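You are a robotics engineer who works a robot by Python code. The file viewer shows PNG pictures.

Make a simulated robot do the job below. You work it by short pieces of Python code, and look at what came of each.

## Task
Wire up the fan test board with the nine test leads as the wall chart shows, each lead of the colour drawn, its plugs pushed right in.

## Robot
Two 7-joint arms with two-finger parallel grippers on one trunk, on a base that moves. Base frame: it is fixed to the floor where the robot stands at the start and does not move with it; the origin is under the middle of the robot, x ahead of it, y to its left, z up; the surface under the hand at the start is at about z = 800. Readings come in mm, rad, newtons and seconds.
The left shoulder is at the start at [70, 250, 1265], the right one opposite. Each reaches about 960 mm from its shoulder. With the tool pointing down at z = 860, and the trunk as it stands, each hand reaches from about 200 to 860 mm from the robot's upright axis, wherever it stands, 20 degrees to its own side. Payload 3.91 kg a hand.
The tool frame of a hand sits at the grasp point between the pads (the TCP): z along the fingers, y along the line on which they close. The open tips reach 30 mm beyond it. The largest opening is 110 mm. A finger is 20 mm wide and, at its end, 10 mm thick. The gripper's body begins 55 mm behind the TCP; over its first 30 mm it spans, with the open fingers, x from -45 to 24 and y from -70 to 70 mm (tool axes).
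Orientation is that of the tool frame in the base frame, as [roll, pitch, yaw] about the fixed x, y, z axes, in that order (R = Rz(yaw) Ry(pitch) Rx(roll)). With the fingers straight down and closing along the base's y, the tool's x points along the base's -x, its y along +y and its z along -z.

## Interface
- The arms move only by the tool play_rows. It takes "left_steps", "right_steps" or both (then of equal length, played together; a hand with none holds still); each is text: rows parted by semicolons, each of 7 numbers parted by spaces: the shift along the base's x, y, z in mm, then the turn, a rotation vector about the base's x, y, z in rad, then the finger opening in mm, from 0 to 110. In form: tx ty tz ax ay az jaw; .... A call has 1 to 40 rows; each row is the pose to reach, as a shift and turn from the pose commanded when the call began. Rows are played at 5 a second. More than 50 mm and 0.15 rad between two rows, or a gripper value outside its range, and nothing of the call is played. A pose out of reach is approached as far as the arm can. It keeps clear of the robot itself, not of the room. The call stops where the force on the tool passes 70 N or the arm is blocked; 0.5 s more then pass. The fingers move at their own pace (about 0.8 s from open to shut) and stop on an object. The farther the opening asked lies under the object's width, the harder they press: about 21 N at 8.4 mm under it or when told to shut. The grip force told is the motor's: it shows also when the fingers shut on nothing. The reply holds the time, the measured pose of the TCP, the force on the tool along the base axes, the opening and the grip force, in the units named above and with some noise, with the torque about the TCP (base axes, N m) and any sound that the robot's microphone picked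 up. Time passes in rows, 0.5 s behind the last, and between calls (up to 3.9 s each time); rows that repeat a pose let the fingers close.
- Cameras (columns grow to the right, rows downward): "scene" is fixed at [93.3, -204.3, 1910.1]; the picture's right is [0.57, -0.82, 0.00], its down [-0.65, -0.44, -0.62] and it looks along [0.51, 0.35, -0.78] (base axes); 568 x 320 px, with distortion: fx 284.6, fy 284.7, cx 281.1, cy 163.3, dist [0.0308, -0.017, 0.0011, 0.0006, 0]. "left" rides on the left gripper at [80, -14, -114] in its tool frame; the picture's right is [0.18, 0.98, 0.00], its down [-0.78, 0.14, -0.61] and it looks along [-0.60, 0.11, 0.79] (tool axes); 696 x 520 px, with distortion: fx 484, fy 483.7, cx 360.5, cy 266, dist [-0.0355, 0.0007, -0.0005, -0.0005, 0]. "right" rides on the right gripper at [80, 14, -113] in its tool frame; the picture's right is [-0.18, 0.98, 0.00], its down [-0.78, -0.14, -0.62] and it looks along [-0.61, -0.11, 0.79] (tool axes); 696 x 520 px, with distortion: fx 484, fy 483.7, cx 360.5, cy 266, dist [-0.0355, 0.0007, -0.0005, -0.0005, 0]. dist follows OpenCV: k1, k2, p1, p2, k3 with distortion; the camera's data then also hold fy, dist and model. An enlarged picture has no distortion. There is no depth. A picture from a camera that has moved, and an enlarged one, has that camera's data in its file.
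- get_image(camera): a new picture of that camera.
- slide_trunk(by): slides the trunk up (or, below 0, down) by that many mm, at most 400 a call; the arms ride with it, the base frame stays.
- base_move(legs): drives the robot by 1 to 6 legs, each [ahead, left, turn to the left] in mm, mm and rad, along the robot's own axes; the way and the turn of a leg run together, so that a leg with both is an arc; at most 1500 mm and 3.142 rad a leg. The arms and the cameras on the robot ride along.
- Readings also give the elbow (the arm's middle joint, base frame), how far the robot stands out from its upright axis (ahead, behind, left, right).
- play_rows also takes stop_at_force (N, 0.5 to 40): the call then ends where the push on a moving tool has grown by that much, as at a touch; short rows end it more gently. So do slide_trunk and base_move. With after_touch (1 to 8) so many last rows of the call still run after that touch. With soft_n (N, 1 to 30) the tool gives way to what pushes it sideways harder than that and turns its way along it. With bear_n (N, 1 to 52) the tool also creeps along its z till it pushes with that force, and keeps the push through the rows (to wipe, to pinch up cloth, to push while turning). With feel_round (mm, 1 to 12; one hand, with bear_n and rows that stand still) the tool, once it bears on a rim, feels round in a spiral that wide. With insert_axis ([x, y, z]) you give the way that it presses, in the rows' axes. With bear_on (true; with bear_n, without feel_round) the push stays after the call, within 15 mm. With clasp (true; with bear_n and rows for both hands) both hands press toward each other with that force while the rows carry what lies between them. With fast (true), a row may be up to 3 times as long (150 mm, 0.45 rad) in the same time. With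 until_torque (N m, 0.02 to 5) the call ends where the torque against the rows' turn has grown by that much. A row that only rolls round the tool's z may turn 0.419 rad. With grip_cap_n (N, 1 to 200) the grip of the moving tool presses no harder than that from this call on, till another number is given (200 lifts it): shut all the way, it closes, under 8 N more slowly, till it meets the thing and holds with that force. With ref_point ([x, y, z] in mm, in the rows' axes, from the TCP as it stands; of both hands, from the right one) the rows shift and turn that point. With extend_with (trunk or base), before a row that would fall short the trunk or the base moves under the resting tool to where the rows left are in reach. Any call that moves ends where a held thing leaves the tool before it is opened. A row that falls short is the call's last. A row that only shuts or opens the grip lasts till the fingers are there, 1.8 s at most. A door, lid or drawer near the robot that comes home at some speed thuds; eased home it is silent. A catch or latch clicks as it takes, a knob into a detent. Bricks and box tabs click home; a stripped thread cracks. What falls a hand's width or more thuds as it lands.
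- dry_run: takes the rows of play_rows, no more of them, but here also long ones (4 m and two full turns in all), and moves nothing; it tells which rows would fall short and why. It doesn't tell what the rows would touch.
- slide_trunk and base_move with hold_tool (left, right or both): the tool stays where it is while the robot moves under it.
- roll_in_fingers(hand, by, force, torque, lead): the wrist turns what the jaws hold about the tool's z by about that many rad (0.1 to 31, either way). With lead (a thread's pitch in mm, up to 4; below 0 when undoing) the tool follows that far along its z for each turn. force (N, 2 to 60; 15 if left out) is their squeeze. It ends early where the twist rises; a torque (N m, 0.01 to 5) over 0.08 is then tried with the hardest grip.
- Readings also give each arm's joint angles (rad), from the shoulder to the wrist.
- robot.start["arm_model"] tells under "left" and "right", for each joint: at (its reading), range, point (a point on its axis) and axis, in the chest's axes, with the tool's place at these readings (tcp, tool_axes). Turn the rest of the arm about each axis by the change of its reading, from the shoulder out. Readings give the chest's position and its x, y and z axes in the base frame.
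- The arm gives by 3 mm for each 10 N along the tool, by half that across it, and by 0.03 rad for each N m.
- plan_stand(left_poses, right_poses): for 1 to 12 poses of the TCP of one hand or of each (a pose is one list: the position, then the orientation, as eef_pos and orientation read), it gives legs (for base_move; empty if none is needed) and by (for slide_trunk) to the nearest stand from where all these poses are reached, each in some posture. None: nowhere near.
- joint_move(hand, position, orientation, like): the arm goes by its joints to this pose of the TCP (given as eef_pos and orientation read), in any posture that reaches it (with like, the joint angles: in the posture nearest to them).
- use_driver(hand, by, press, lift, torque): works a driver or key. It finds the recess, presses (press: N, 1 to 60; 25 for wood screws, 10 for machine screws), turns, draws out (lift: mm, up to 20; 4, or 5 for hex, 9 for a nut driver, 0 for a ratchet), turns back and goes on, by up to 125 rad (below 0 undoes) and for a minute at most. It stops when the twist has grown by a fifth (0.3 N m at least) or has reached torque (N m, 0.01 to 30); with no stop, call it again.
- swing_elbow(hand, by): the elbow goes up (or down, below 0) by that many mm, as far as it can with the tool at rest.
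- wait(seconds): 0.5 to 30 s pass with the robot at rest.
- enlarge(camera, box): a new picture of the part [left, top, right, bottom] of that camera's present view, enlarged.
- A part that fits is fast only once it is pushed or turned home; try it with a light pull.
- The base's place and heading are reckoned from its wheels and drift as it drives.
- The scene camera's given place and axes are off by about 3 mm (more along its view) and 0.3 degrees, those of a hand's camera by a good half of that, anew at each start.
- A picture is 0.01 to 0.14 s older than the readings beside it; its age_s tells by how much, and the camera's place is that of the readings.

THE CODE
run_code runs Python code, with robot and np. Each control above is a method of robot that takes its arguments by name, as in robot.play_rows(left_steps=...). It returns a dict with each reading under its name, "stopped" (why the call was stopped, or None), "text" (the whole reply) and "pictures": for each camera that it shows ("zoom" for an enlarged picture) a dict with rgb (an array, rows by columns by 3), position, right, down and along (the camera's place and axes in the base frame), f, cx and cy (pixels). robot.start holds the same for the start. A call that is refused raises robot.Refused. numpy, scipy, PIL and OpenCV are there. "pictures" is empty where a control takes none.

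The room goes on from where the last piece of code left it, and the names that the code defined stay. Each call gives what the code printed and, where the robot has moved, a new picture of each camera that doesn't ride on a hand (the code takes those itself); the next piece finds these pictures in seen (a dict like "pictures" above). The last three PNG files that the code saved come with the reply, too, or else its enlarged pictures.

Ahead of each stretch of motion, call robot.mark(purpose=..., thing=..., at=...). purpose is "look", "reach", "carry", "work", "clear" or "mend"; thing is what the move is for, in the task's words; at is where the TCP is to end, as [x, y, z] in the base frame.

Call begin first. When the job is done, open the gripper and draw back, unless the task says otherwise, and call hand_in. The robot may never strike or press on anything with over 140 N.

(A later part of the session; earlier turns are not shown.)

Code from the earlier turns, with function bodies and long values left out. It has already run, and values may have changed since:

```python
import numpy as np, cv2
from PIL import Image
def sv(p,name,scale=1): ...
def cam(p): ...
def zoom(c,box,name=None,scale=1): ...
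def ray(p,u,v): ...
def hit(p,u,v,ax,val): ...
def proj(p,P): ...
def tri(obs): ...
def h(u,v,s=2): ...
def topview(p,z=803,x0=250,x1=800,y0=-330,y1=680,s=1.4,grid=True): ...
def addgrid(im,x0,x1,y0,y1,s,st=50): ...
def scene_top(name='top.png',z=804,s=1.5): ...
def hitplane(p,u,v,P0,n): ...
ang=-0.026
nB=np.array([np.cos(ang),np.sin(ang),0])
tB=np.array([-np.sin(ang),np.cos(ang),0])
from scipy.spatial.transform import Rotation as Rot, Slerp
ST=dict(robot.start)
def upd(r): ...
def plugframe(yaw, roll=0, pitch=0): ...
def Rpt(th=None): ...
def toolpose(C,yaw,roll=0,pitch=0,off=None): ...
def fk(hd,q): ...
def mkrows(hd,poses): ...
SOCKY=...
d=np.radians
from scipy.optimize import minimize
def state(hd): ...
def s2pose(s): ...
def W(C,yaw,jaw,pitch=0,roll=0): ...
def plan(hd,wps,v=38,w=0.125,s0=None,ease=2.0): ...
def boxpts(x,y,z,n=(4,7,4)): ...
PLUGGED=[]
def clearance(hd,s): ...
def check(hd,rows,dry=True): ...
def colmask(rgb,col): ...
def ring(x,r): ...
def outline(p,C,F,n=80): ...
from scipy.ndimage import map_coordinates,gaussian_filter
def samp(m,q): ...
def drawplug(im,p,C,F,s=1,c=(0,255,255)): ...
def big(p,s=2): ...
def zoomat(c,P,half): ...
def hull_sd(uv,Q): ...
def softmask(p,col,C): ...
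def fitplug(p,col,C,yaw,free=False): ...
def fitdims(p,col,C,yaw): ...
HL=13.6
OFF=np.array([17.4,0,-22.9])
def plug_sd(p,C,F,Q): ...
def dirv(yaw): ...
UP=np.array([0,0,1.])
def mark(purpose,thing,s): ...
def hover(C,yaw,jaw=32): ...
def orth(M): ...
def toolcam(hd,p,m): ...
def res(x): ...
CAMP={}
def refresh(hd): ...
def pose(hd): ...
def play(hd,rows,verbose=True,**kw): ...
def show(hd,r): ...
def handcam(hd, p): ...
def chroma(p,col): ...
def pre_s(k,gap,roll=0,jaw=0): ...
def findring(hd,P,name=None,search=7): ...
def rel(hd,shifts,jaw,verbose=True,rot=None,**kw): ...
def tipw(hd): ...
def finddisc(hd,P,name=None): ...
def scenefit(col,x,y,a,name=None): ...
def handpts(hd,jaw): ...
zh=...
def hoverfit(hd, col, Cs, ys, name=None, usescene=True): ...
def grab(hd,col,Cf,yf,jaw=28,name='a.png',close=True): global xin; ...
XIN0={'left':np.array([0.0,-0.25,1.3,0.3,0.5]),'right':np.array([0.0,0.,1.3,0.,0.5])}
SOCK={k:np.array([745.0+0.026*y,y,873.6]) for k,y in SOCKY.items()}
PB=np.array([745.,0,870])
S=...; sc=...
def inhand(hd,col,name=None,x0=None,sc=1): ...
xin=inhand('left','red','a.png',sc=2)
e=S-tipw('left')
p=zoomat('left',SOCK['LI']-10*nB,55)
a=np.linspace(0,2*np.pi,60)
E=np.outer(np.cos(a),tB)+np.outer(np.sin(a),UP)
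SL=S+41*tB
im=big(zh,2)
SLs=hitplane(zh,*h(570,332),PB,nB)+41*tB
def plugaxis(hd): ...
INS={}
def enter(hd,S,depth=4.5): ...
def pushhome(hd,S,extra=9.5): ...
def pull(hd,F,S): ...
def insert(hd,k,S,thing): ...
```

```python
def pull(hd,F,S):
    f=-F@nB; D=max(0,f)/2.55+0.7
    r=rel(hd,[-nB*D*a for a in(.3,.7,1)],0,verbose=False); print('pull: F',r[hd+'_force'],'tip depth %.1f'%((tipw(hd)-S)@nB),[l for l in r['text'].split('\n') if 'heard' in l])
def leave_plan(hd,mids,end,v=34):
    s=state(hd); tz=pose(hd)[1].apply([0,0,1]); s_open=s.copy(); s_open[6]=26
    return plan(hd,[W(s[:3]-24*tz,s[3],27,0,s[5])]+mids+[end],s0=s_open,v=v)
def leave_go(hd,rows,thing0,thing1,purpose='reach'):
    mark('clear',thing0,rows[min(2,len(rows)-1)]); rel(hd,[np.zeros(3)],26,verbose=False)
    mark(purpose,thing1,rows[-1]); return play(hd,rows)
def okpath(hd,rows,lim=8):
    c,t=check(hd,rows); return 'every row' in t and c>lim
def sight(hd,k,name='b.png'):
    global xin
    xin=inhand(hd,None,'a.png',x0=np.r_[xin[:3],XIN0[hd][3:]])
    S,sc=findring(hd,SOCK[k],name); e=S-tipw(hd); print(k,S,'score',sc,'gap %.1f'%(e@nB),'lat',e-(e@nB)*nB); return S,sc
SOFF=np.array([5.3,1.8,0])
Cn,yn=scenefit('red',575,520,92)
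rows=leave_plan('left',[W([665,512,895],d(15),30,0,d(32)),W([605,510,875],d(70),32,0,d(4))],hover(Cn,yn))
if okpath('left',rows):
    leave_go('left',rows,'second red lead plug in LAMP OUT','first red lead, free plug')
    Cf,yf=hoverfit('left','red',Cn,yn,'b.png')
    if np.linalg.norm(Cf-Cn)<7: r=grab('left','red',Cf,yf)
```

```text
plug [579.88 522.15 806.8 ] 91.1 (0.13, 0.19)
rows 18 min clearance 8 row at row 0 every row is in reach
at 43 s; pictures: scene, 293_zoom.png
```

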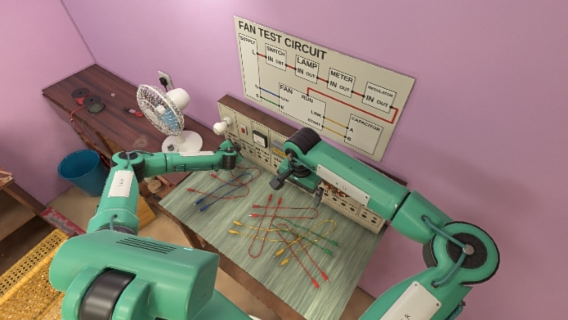

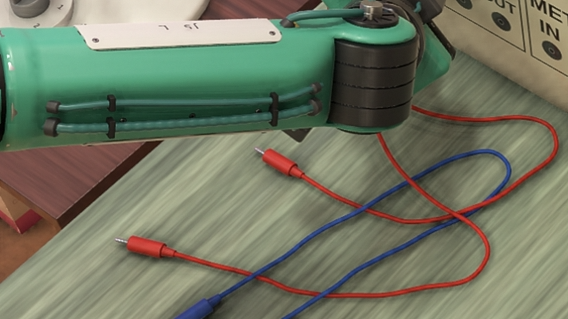

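```python
def clearance(hd,s):
    p,R,j=s2pose(s); X=R.apply(handpts(hd,j))+p
    dep=-(X-PB)@nB; lat=(X-PB)@tB; z=X[:,2]
    def boxd(d1,l0,l1,z0,z1): return np.sqrt(np.maximum(0,dep-d1)**2+np.maximum(0,np.maximum(l0-lat,lat-l1))**2+np.maximum(0,np.maximum(z0-z,z-z1))**2).min()
    def cyld(d1,l,zc,r): return np.hypot(np.maximum(0,dep-d1),np.maximum(0,np.hypot(lat-l,z-zc)-r)).min()
    c={'table':(z-800).min(),'board':boxd(0,-250,600,700,1100),'bulb':min(cyld(82,543,1010,28),cyld(92,543,1010,20)),'shaft':cyld(55,-30,1009,8),'stator':cyld(28,-30,1009,68),
       'row':min(boxd(20,180,490,972,1050),boxd(32,95,160,978,1045),boxd(32,-205,-165,970,1050)),'fan':np.sqrt(np.maximum(0,np.maximum(490-X[:,0],X[:,0]-700))**2+np.maximum(0,630-X[:,1])**2).min()}
    for k in PLUGGED: c[k]=cyld(40,SOCKY[k],873,7)
    k=min(c,key=c.get); return c[k],k
if okpath('left',rows):
    leave_go('left',rows,'second red lead plug in LAMP OUT','first red lead, free plug')
    Cf,yf=hoverfit('left','red',Cn,yn,'b.png')
    if np.linalg.norm(Cf-Cn)<7: r=grab('left','red',Cf,yf)
```

```text
rows 18 min clearance 16 bulb at row 0 every row is in reach
left t 49.6 C [579.43 510.39 839.94] ypr [90.93  0.25  0.33] w 31.0 grip 0.1 F [-0.5, 0.2, 0.0] cam-read [ 2.94 -1.9  -0.39] stop None q [ 0.81  0.88 -1.15  1.54  0.48 -1.82  2.17] elb [ 270.  549. 1085.]
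hover fit [582.37 521.45 806.91] 91.2 (0.18, -0.09) scene along diff -0.2 lateral 1.0
touch: C [582.75 521.18 806.47] read z 805.0 F [-0.7, 0.0, 1.5] stopped in row 14 (l
grip 11.2 20.8 [0.4, -0.3, -0.6]
in hand: centre [ 1.03 -0.14  0.99] yaw,pitch [ 0.01 -0.41] tip [27.63 -0.13  1.18] score -54.7
at 54 s; pictures: scene, b.png, a.png
```

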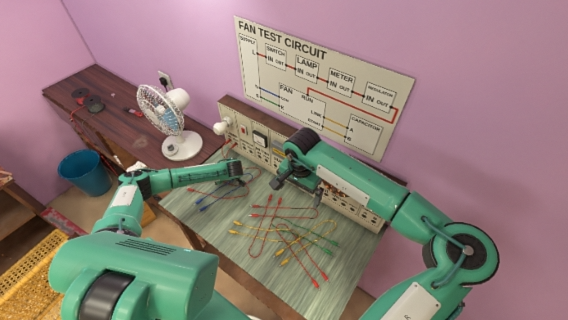

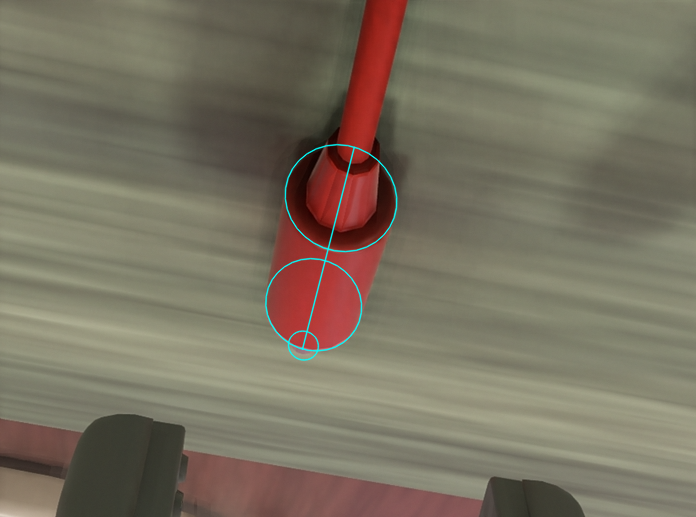

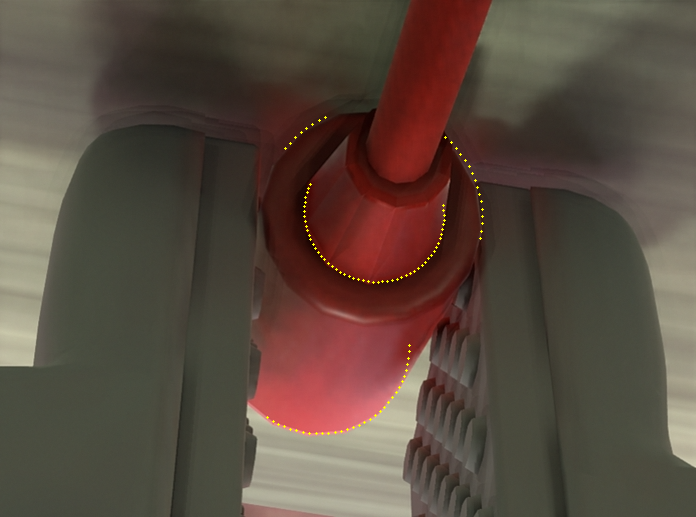

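```python
s=state('left')
rows=plan('left',[W(s[:3]+[1,-3,28],d(87),0),W([635,462,872],d(40),0,0,d(4)),W([688,432,874],d(5),0,0,d(8)),pre_s('SO',19,8)],v=32)
if okpath('left',rows):
    mark('carry','first red lead plug to SWITCH OUT',rows[-1]); r=play('left',rows); S,sc=sight('left','SO'); sv(CAMP['left'][2],'c.png',1)
```

```text
rows 16 min clearance 36 table at row 0 every row is in reach
left t 57.3 C [708.74 429.54 872.7 ] ypr [-1.34 -0.13  7.53] w 11.2 grip 21.4 F [-1.2, -0.2, -0.2] cam-read [-0.17 -0.86 -1.63] stop None q [ 0.97  1.06 -1.36  1.62  0.52 -0.74  0.92] elb [ 247.  590. 1148.]
in hand: centre [ 0.8  -0.3   1.22] yaw,pitch [-1.04 -0.85] tip [27.39 -0.79  1.62] score -57.9
SO [756.12 427.81 874.29] score 16.3 gap 20.0 lat [0.01 0.43 0.02]
at 57 s; pictures: scene, a.png, b.png, c.png
```

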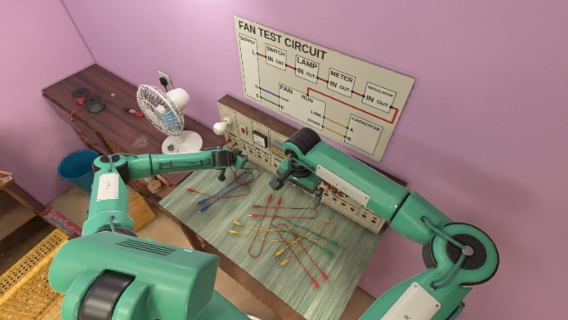

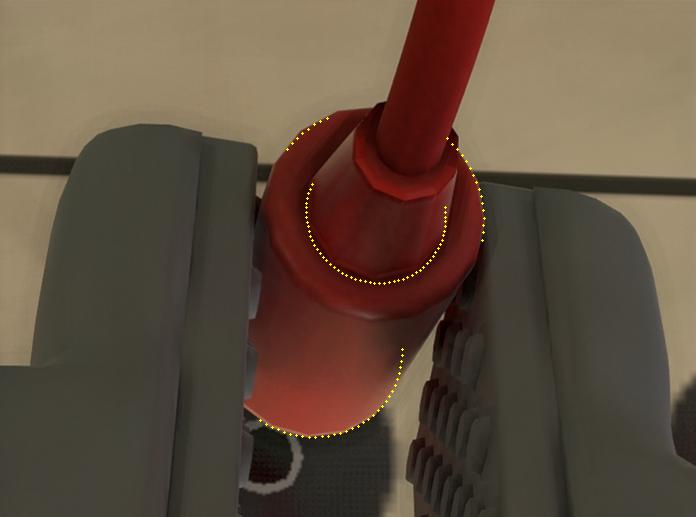

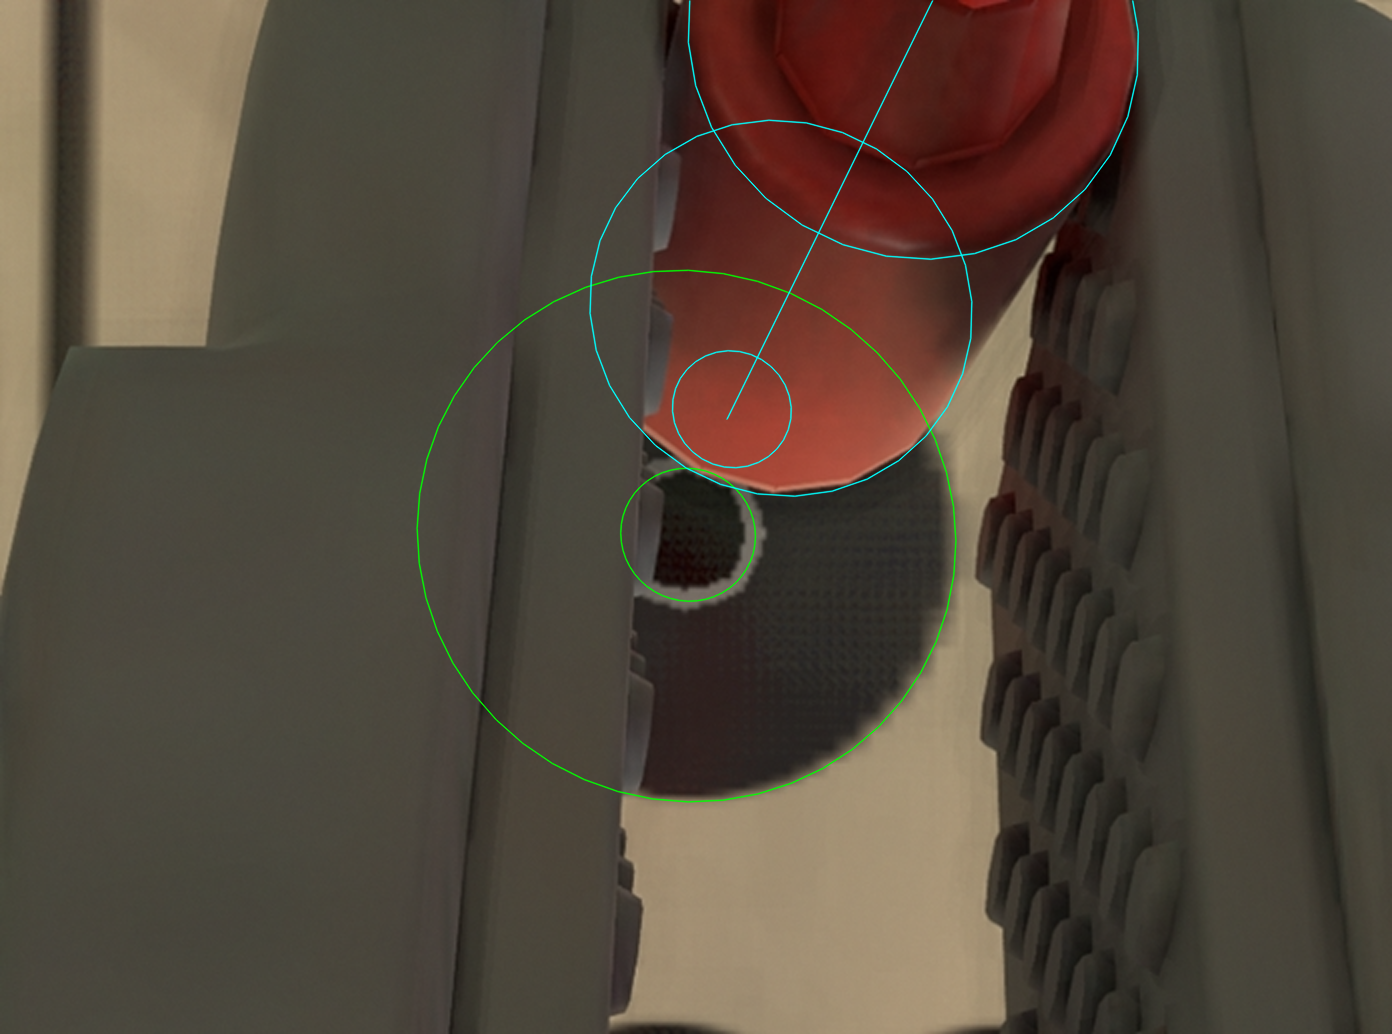

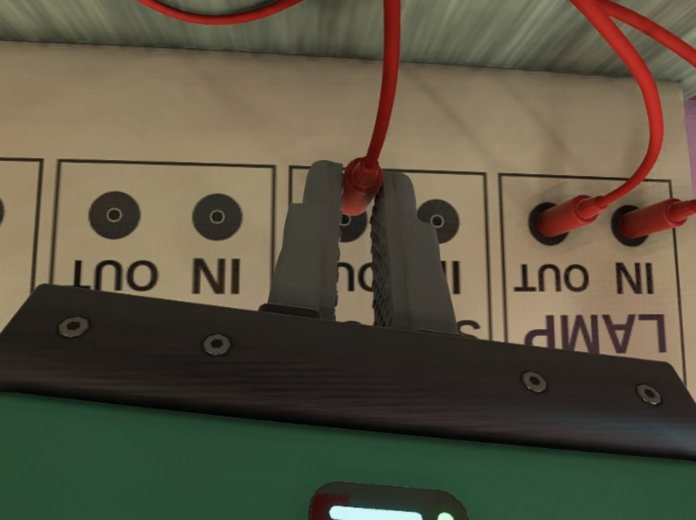

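```python
def insert(hd,k,S,thing):
    s=state(hd); mark('work',thing,W(S-HL*nB,ang,0,0,s[5]))
    if not enter(hd,S): finddisc(hd,S,'a.png'); return False
    F,snap=pushhome(hd,S,8.5)
    if snap: pull(hd,F,S); PLUGGED.append(k)
    else: finddisc(hd,S,'a.png')
    return snap
ok=insert('left','SO',S,'first red lead plug into SWITCH OUT')
scene_top()
if ok:
    Cn,yn=scenefit('red',455,550,109)
    rows=leave_plan('left',[W([655,445,900],d(15),30,0,d(4)),W([530,510,885],d(75),32)],hover(Cn,yn))
    if okpath('left',rows):
        leave_go('left',rows,'first red lead plug in SWITCH OUT','second red lead, free plug')
        Cf,yf=hoverfit('left','red',Cn,yn,'b.png')
        if np.linalg.norm(Cf-Cn)<7: r=grab('left','red',Cf,yf)
```

```text
gap 20.0 lat [0.01 0.43 0.02] turn [0.02 0.84 0.99]
entered: F [-2.6 -0.3  0.3] tip depth 3.1 None []
pushed: F [-22.5  -2.7   2.7] tip depth 11.5 None ['heard: snap']
pull: F [-2.1, 0.3, 0.9] tip depth 12.5 []
plug [458.79 551.91 806.8 ] 106.8 (0.13, 0.24)
rows 19 min clearance 23 row at row 0 every row is in reach
left t 67.3 C [464.   541.57 838.91] ypr [106.96  -0.23   0.22] w 31.1 grip 0.0 F [-0.6, 0.8, 0.1] cam-read [ 2.19  0.26 -0.76] stop None q [ 0.68  1.06 -1.12  1.74  0.64 -1.94  2.48] elb [ 208.  590. 1104.]
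hover fit [462.01 552.88 806.72] 106.8 (0.19, -0.07) scene along diff -0.2 lateral 2.3
touch: C [461.06 552.26 804.43] read z 804.8000000000001 F [-1.0, -0.3, 1.7] stopped in row 14 (l
grip 10.9 21.2 [0.5, 1.3, 1.9]
in hand: centre [ 1.99 -0.01  1.13] yaw,pitch [0.51 0.9 ] tip [28.58  0.22  0.71] score -57.8
at 71 s; pictures: scene, top.png, b.png, a.png
```

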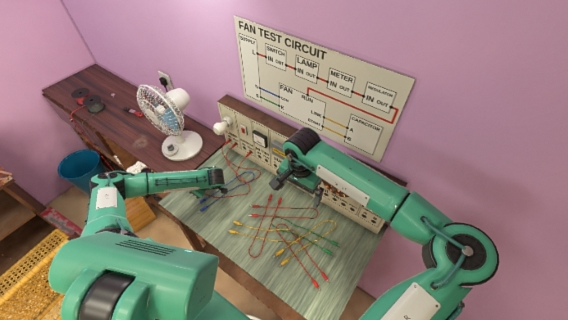

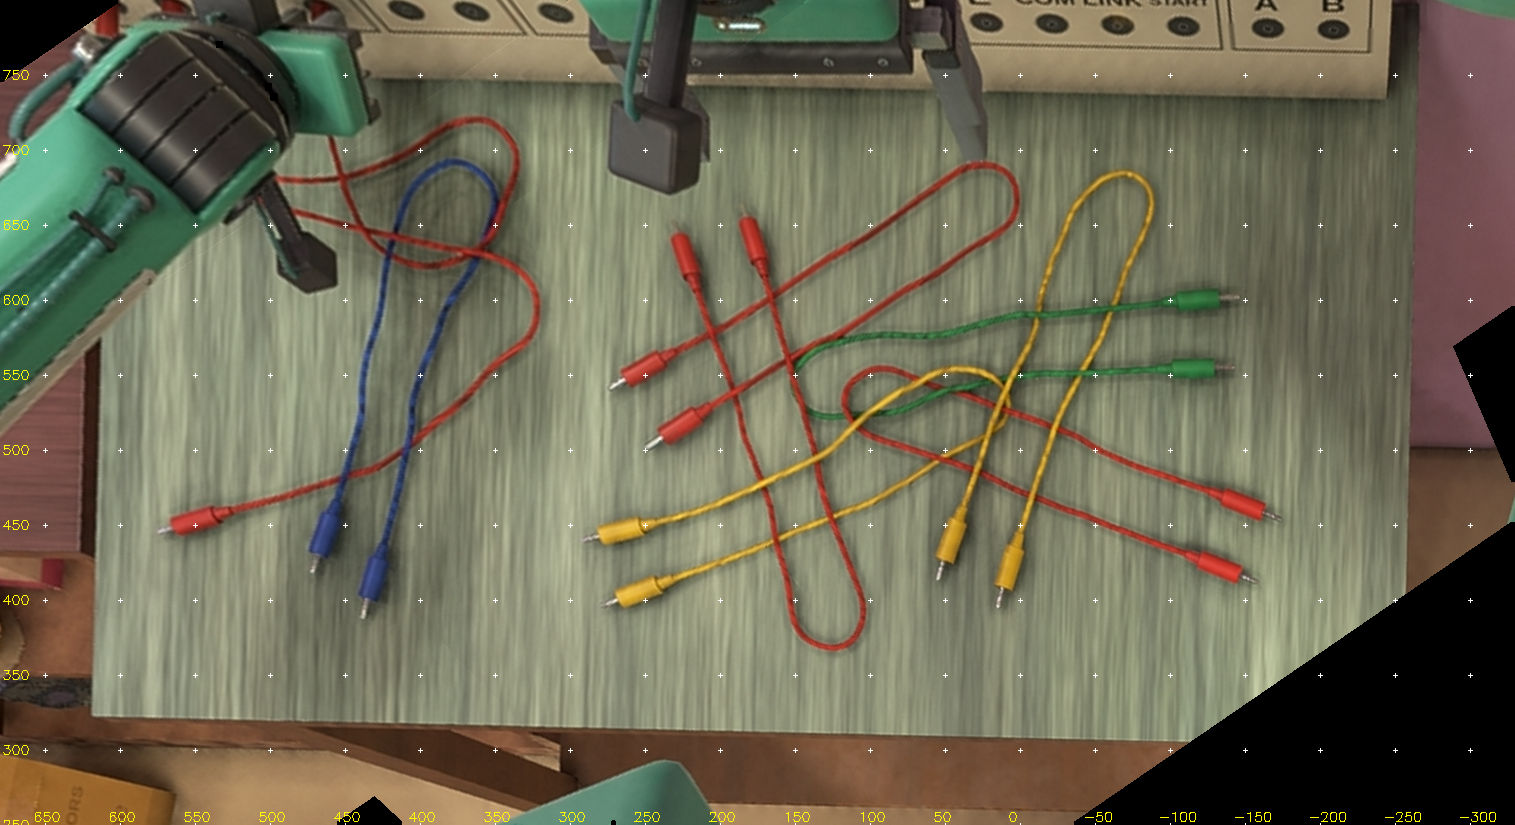

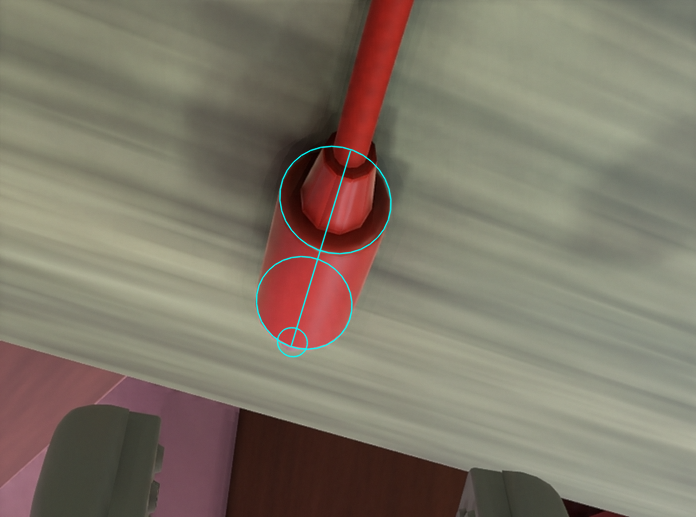

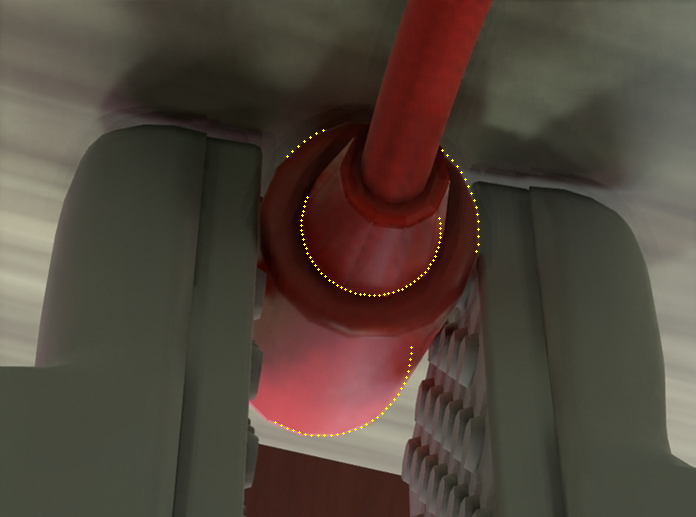

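```python
def pull(hd,F,S):
    f=-F@nB; D=max(0,f)/2.3+1.2
    r=rel(hd,[-nB*D*a for a in(.3,.7,1)],0,verbose=False); print('pull: F',r[hd+'_force'],'tip depth %.1f'%((tipw(hd)-S)@nB),[l for l in r['text'].split('\n') if 'heard' in l])
s=state('left')
rows=plan('left',[W(s[:3]+[4,-5,30],d(103),0),W([570,445,875],d(48),0),W([678,381,875],d(5),0),pre_s('MI',19)],v=32)
if okpath('left',rows):
    mark('carry','second red lead plug to METER IN',rows[-1]); r=play('left',rows); S,sc=sight('left','MI'); scene_top()
```

```text
rows 18 min clearance 34 table at row 0 every row is in reach
left t 75.4 C [706.99 374.64 875.08] ypr [-1.45 -0.11 -0.58] w 11.0 grip 20.9 F [0.7, 0.0, -1.0] cam-read [-1.74 -1.39  0.15] stop None q [ 0.98  1.02 -1.38  1.66  0.56 -0.72  1.02] elb [ 260.  584. 1143.]
in hand: centre [ 2.35 -0.05  0.98] yaw,pitch [0.57 0.58] tip [28.95  0.21  0.71] score -69.5
MI [754.73 374.18 875.93] score 16.2 gap 18.8 lat [0.01 0.55 0.08]
at 75 s; pictures: scene, a.png, b.png, top.png
```

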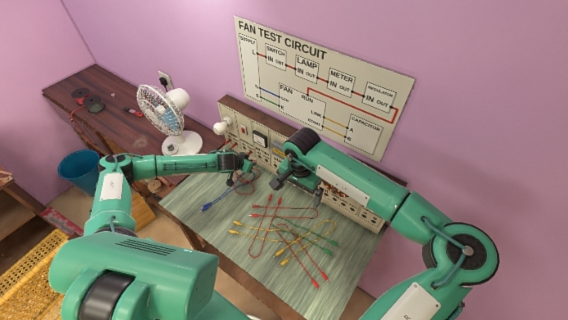

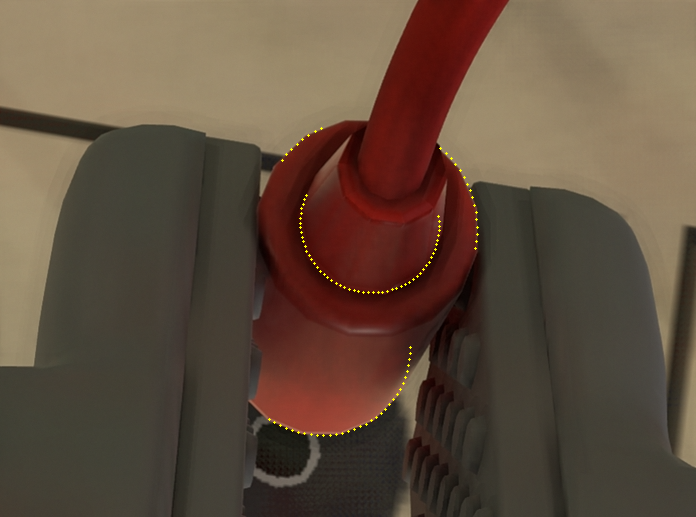

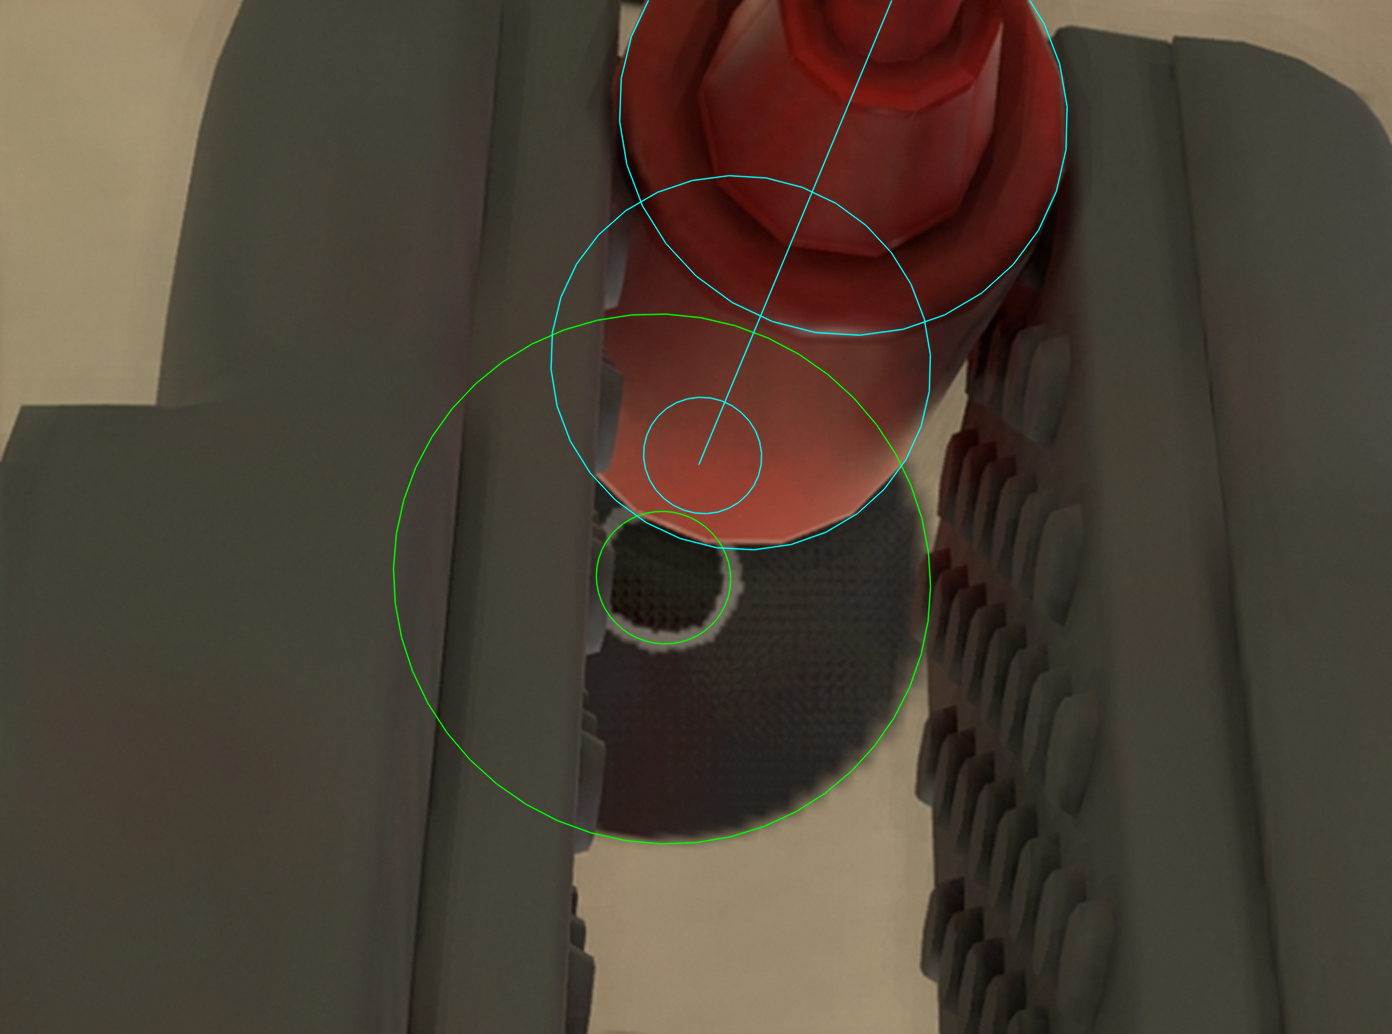

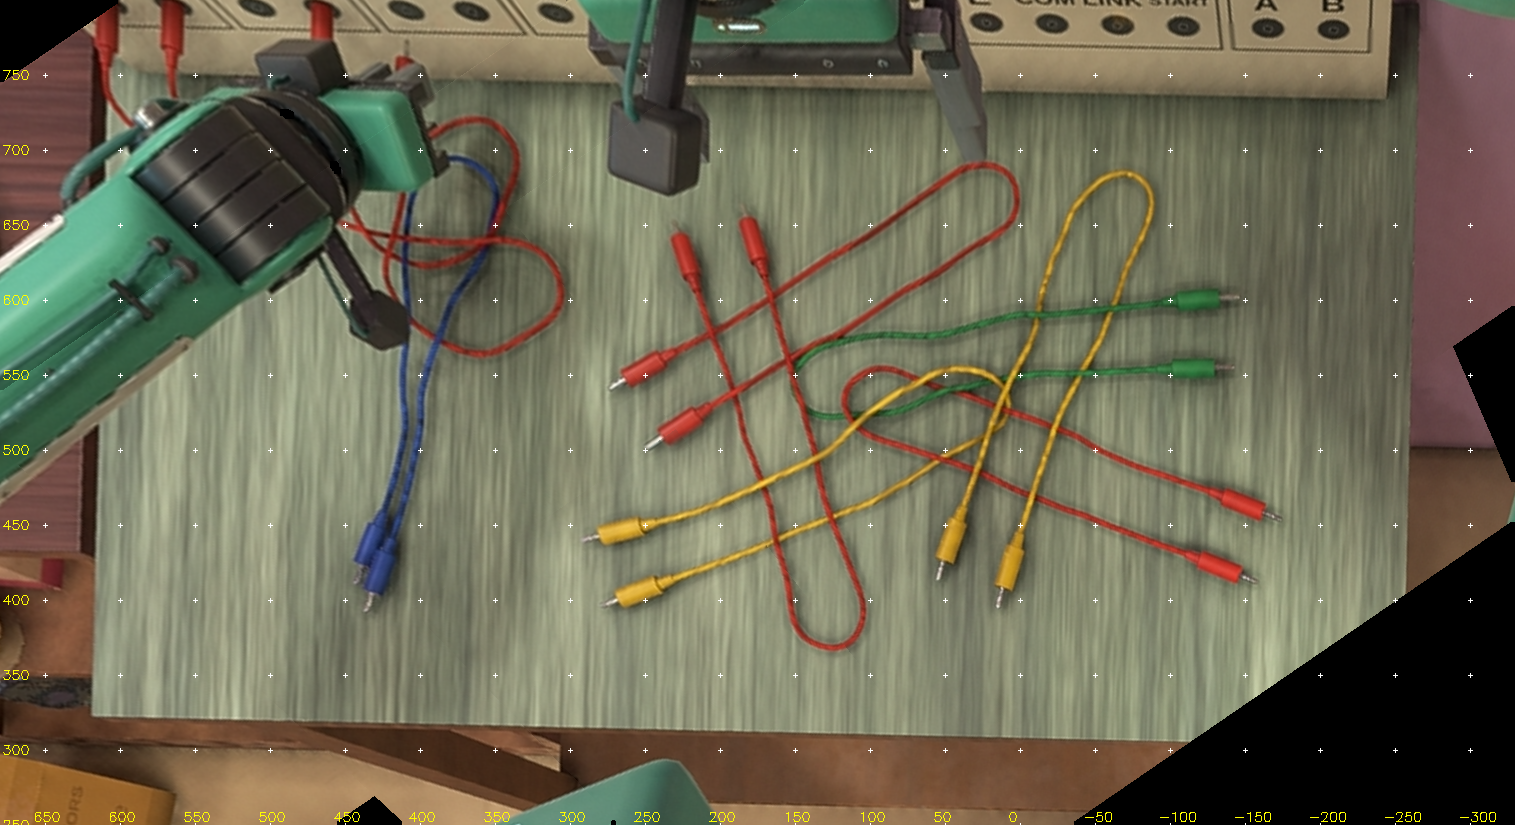

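```python
ok=insert('left','MI',S,'second red lead plug into METER IN')
if ok:
    Cn,yn=scenefit('red',628,223,18.6)
    rows=leave_plan('left',[W([668,300,900],d(6),30)],hover(Cn,yn),v=30)
    if okpath('left',rows):
        leave_go('left',rows,'second red lead plug in METER IN','third red lead plug')
        Cf,yf=hoverfit('left','red',Cn,yn,'b.png'); sv(CAMP['left'][2],'c.png',2)
        if np.linalg.norm(Cf-Cn)<7: r=grab('left','red',Cf,yf)
```

```text
gap 18.8 lat [0.01 0.55 0.08] turn [-0. -0. -0.]
entered: F [-2.4 -0.1  1.3] tip depth 3.2 None []
pushed: F [-17.5  -1.6   3.2] tip depth 13.7 None ['heard: snap']
pull: F [-1.3, 2.0, 1.1] tip depth 13.5 []
plug [634.59 225.15 806.8 ] 18.8 (0.14, 0.3)
rows 10 min clearance 24 row at row 0 every row is in reach
left t 83.5 C [621.41 222.31 839.4 ] ypr [18.94  0.29  0.16] w 31.9 grip 0.0 F [0.6, 0.0, 0.0] cam-read [ 0.18 -1.56 -1.01] stop None q [ 0.85  0.72 -1.39  1.87  0.18 -1.41  1.59] elb [ 305.  501. 1059.]
hover fit [634.03 226.05 806.59] 18.9 (0.21, -0.21) scene along diff 0.1 lateral -1.8
touch: C [633.14 224.87 804.83] read z 805.5 F [0.1, 0.5, 0.4] stopped in row 13 (l
grip 11.1 21.4 [0.5, -0.5, 0.9]
in hand: centre [ 0.96 -0.01  1.23] yaw,pitch [0.34 2.03] tip [27.54  0.15  0.28] score -56.8
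at 88 s; pictures: scene, b.png, c.png, a.png
```

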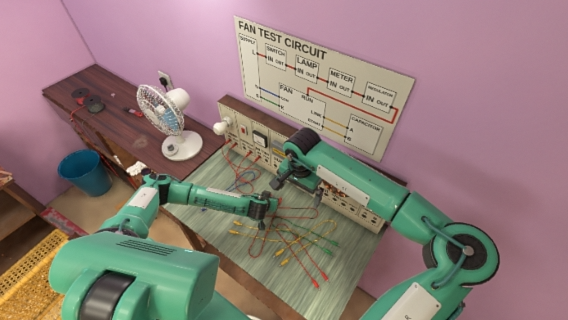

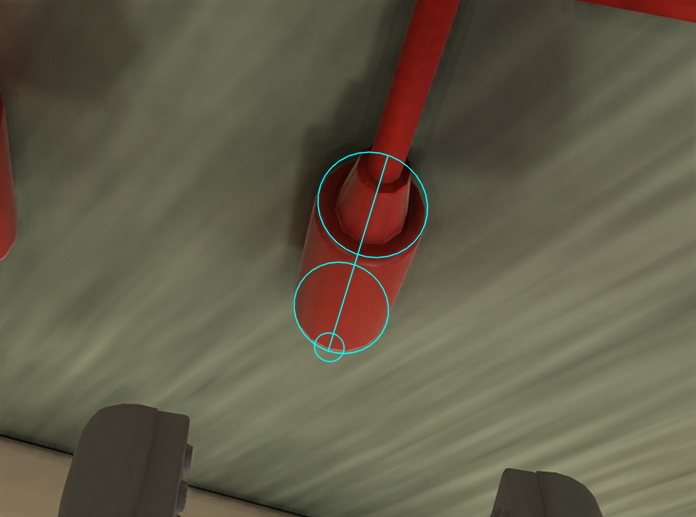

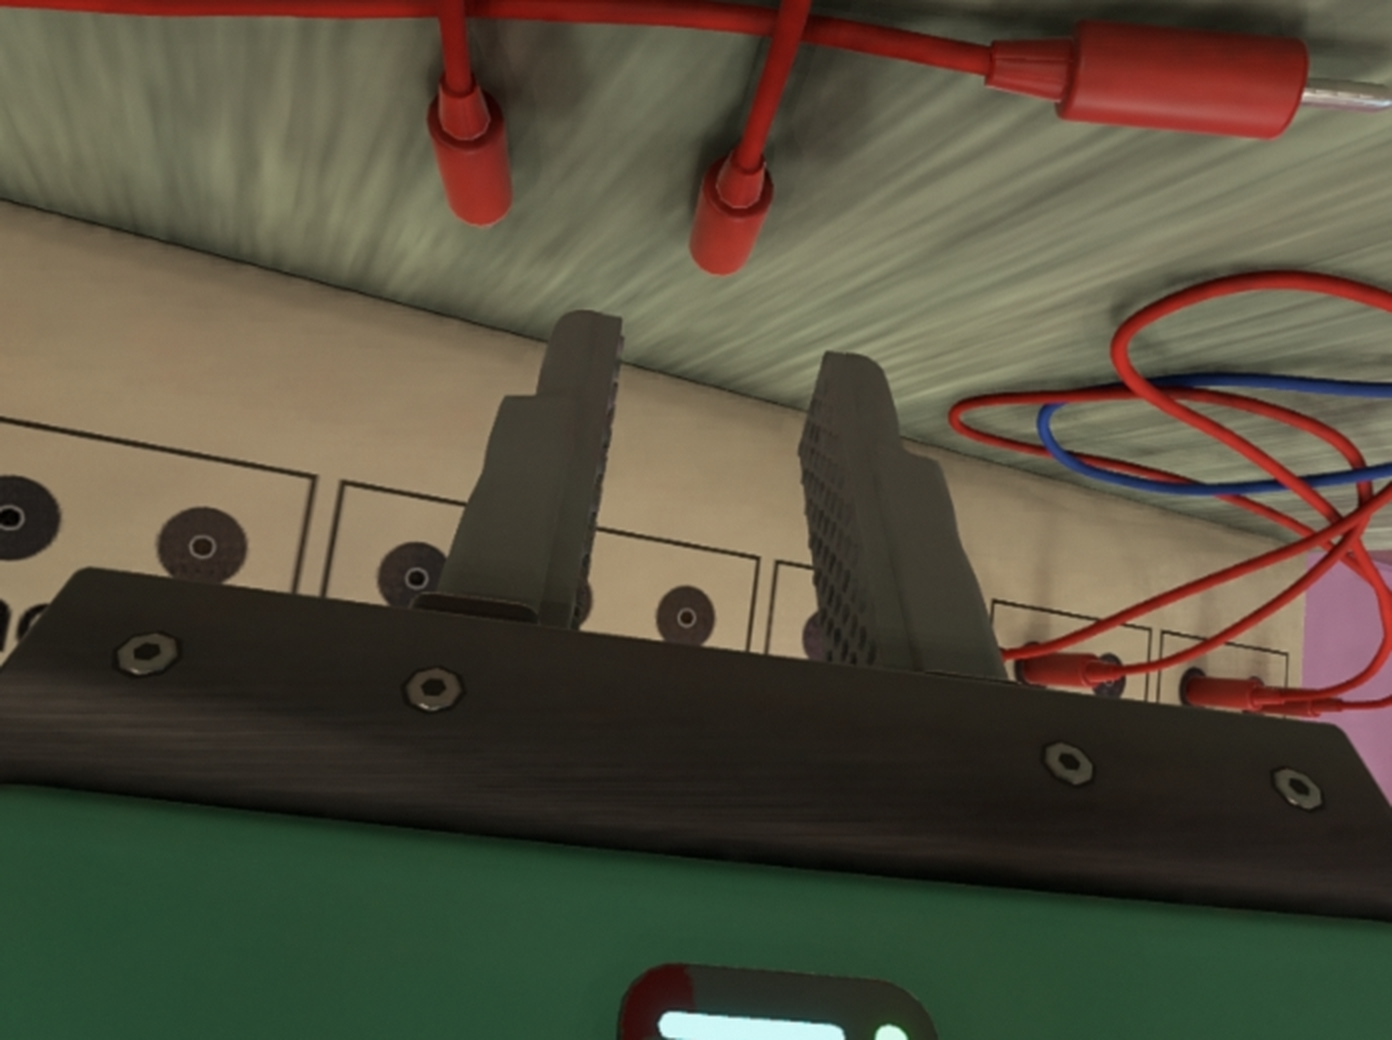

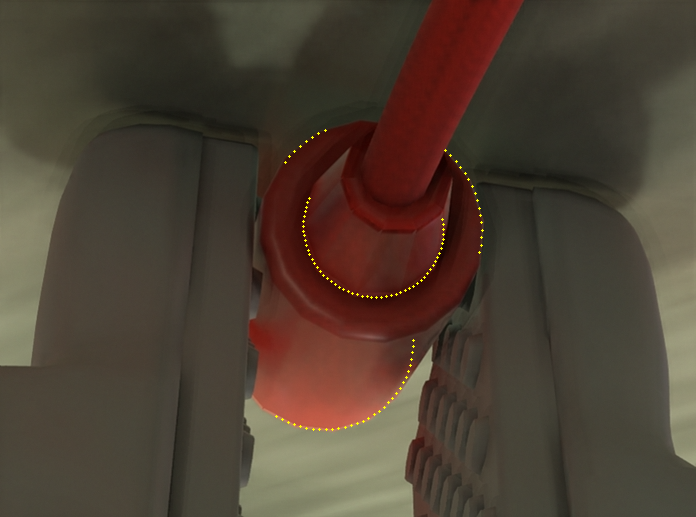

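```python
def insert(hd,k,S,thing):
    s=state(hd); mark('work',thing,W(S-HL*nB,ang,0,0,s[5]))
    if not enter(hd,S): finddisc(hd,S,'a.png'); return False
    F,snap=pushhome(hd,S,9.8)
    if snap: pull(hd,F,S); PLUGGED.append(k)
    else: finddisc(hd,S,'a.png')
    return snap
def pull(hd,F,S):
    f=-F@nB; D=max(0,f)/2.5+2.6
    r=rel(hd,[-nB*D*a for a in(.3,.7,1)],0,verbose=False); print('pull: F',r[hd+'_force'],'tip depth %.1f'%((tipw(hd)-S)@nB),[l for l in r['text'].split('\n') if 'heard' in l])
s=state('left')
rows=plan('left',[W(s[:3]+[10,3,28],d(17),0),W([685,275,870],d(8),0),pre_s('MO',19)],v=26)
if okpath('left',rows):
    mark('carry','third red lead plug to METER OUT',rows[-1]); r=play('left',rows); S,sc=sight('left','MO'); sv(CAMP['left'][2],'c.png',2)
```

```text
rows 9 min clearance 32 table at row 0 every row is in reach
left t 90.0 C [707.87 336.47 872.96] ypr [-1.67  0.09 -0.07] w 11.1 grip 20.7 F [-0.2, -0.4, -0.4] cam-read [-2.18 -0.99  0.19] stop None q [ 0.99  0.96 -1.38  1.68  0.51 -0.8   1.07] elb [ 278.  569. 1134.]
in hand: centre [1.21 0.01 1.17] yaw,pitch [0.3  1.75] tip [27.79  0.15  0.35] score -66.0
MO [753.68 333.9  874.72] score 17.5 gap 18.1 lat [-0.04 -1.45  1.45]
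at 90 s; pictures: scene, a.png, b.png, c.png
```

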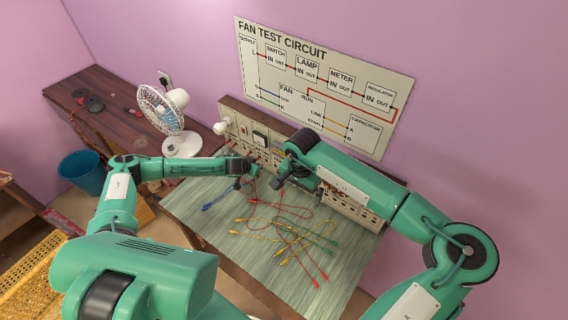

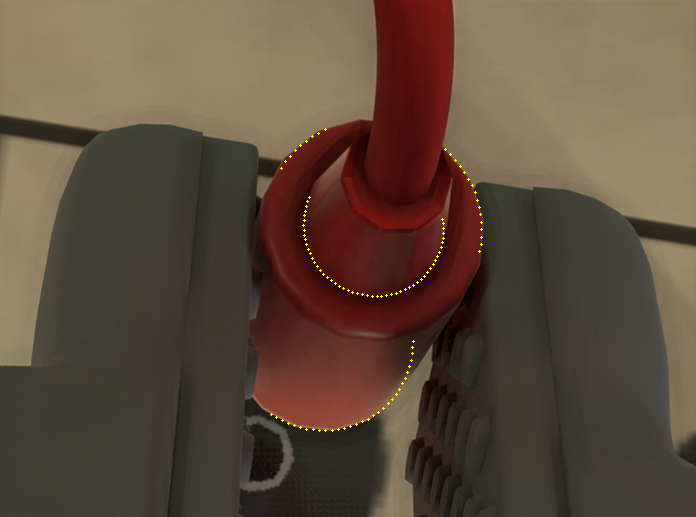

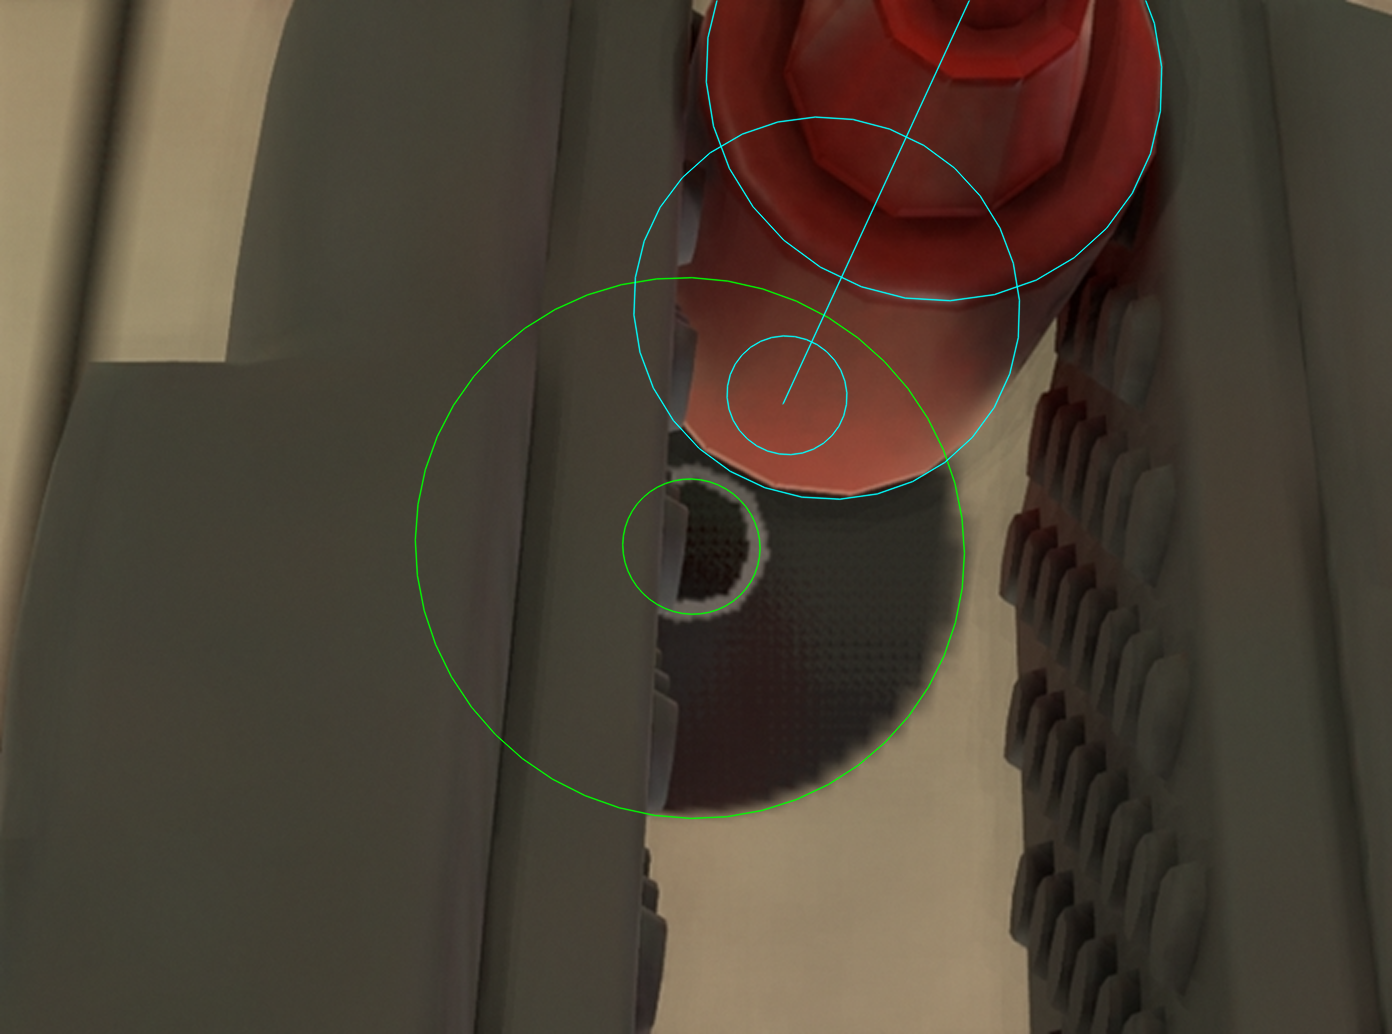

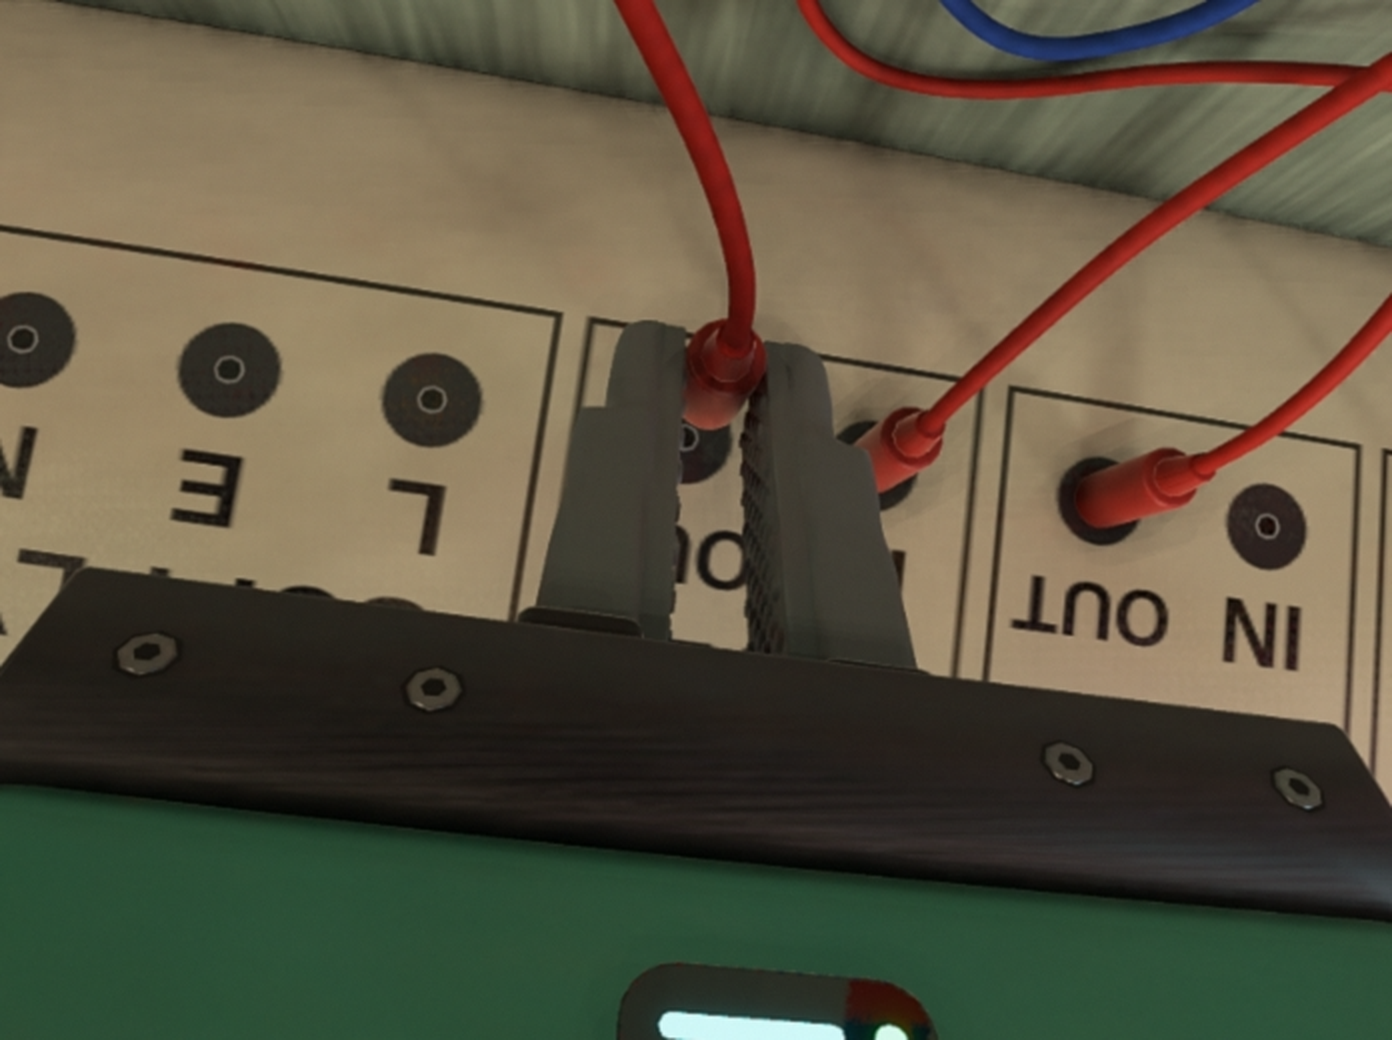

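```python
SOCKY['SE']=SOCKY.pop('S2');SOCKY['N']=SOCKY.pop('S3');SOCK['SE']=SOCK.pop('S2');SOCK['N']=SOCK.pop('S3')
ok=insert('left','MO',S,'third red lead plug into METER OUT')
scene_top(); sv(zoomat('scene',[560,230,802],45),'b.png',2)
```

```text
gap 18.1 lat [-0.04 -1.45  1.45] turn [-0.05 -1.85 -0.12]
entered: F [-2.2 -0.7 -0.7] tip depth 4.1 None []
pushed: F [-21.   -0.5   0. ] tip depth 14.7 None ['heard: snap']
pull: F [3.2, -0.2, -1.4] tip depth 13.3 []
at 96 s; pictures: scene, top.png, b.png
```

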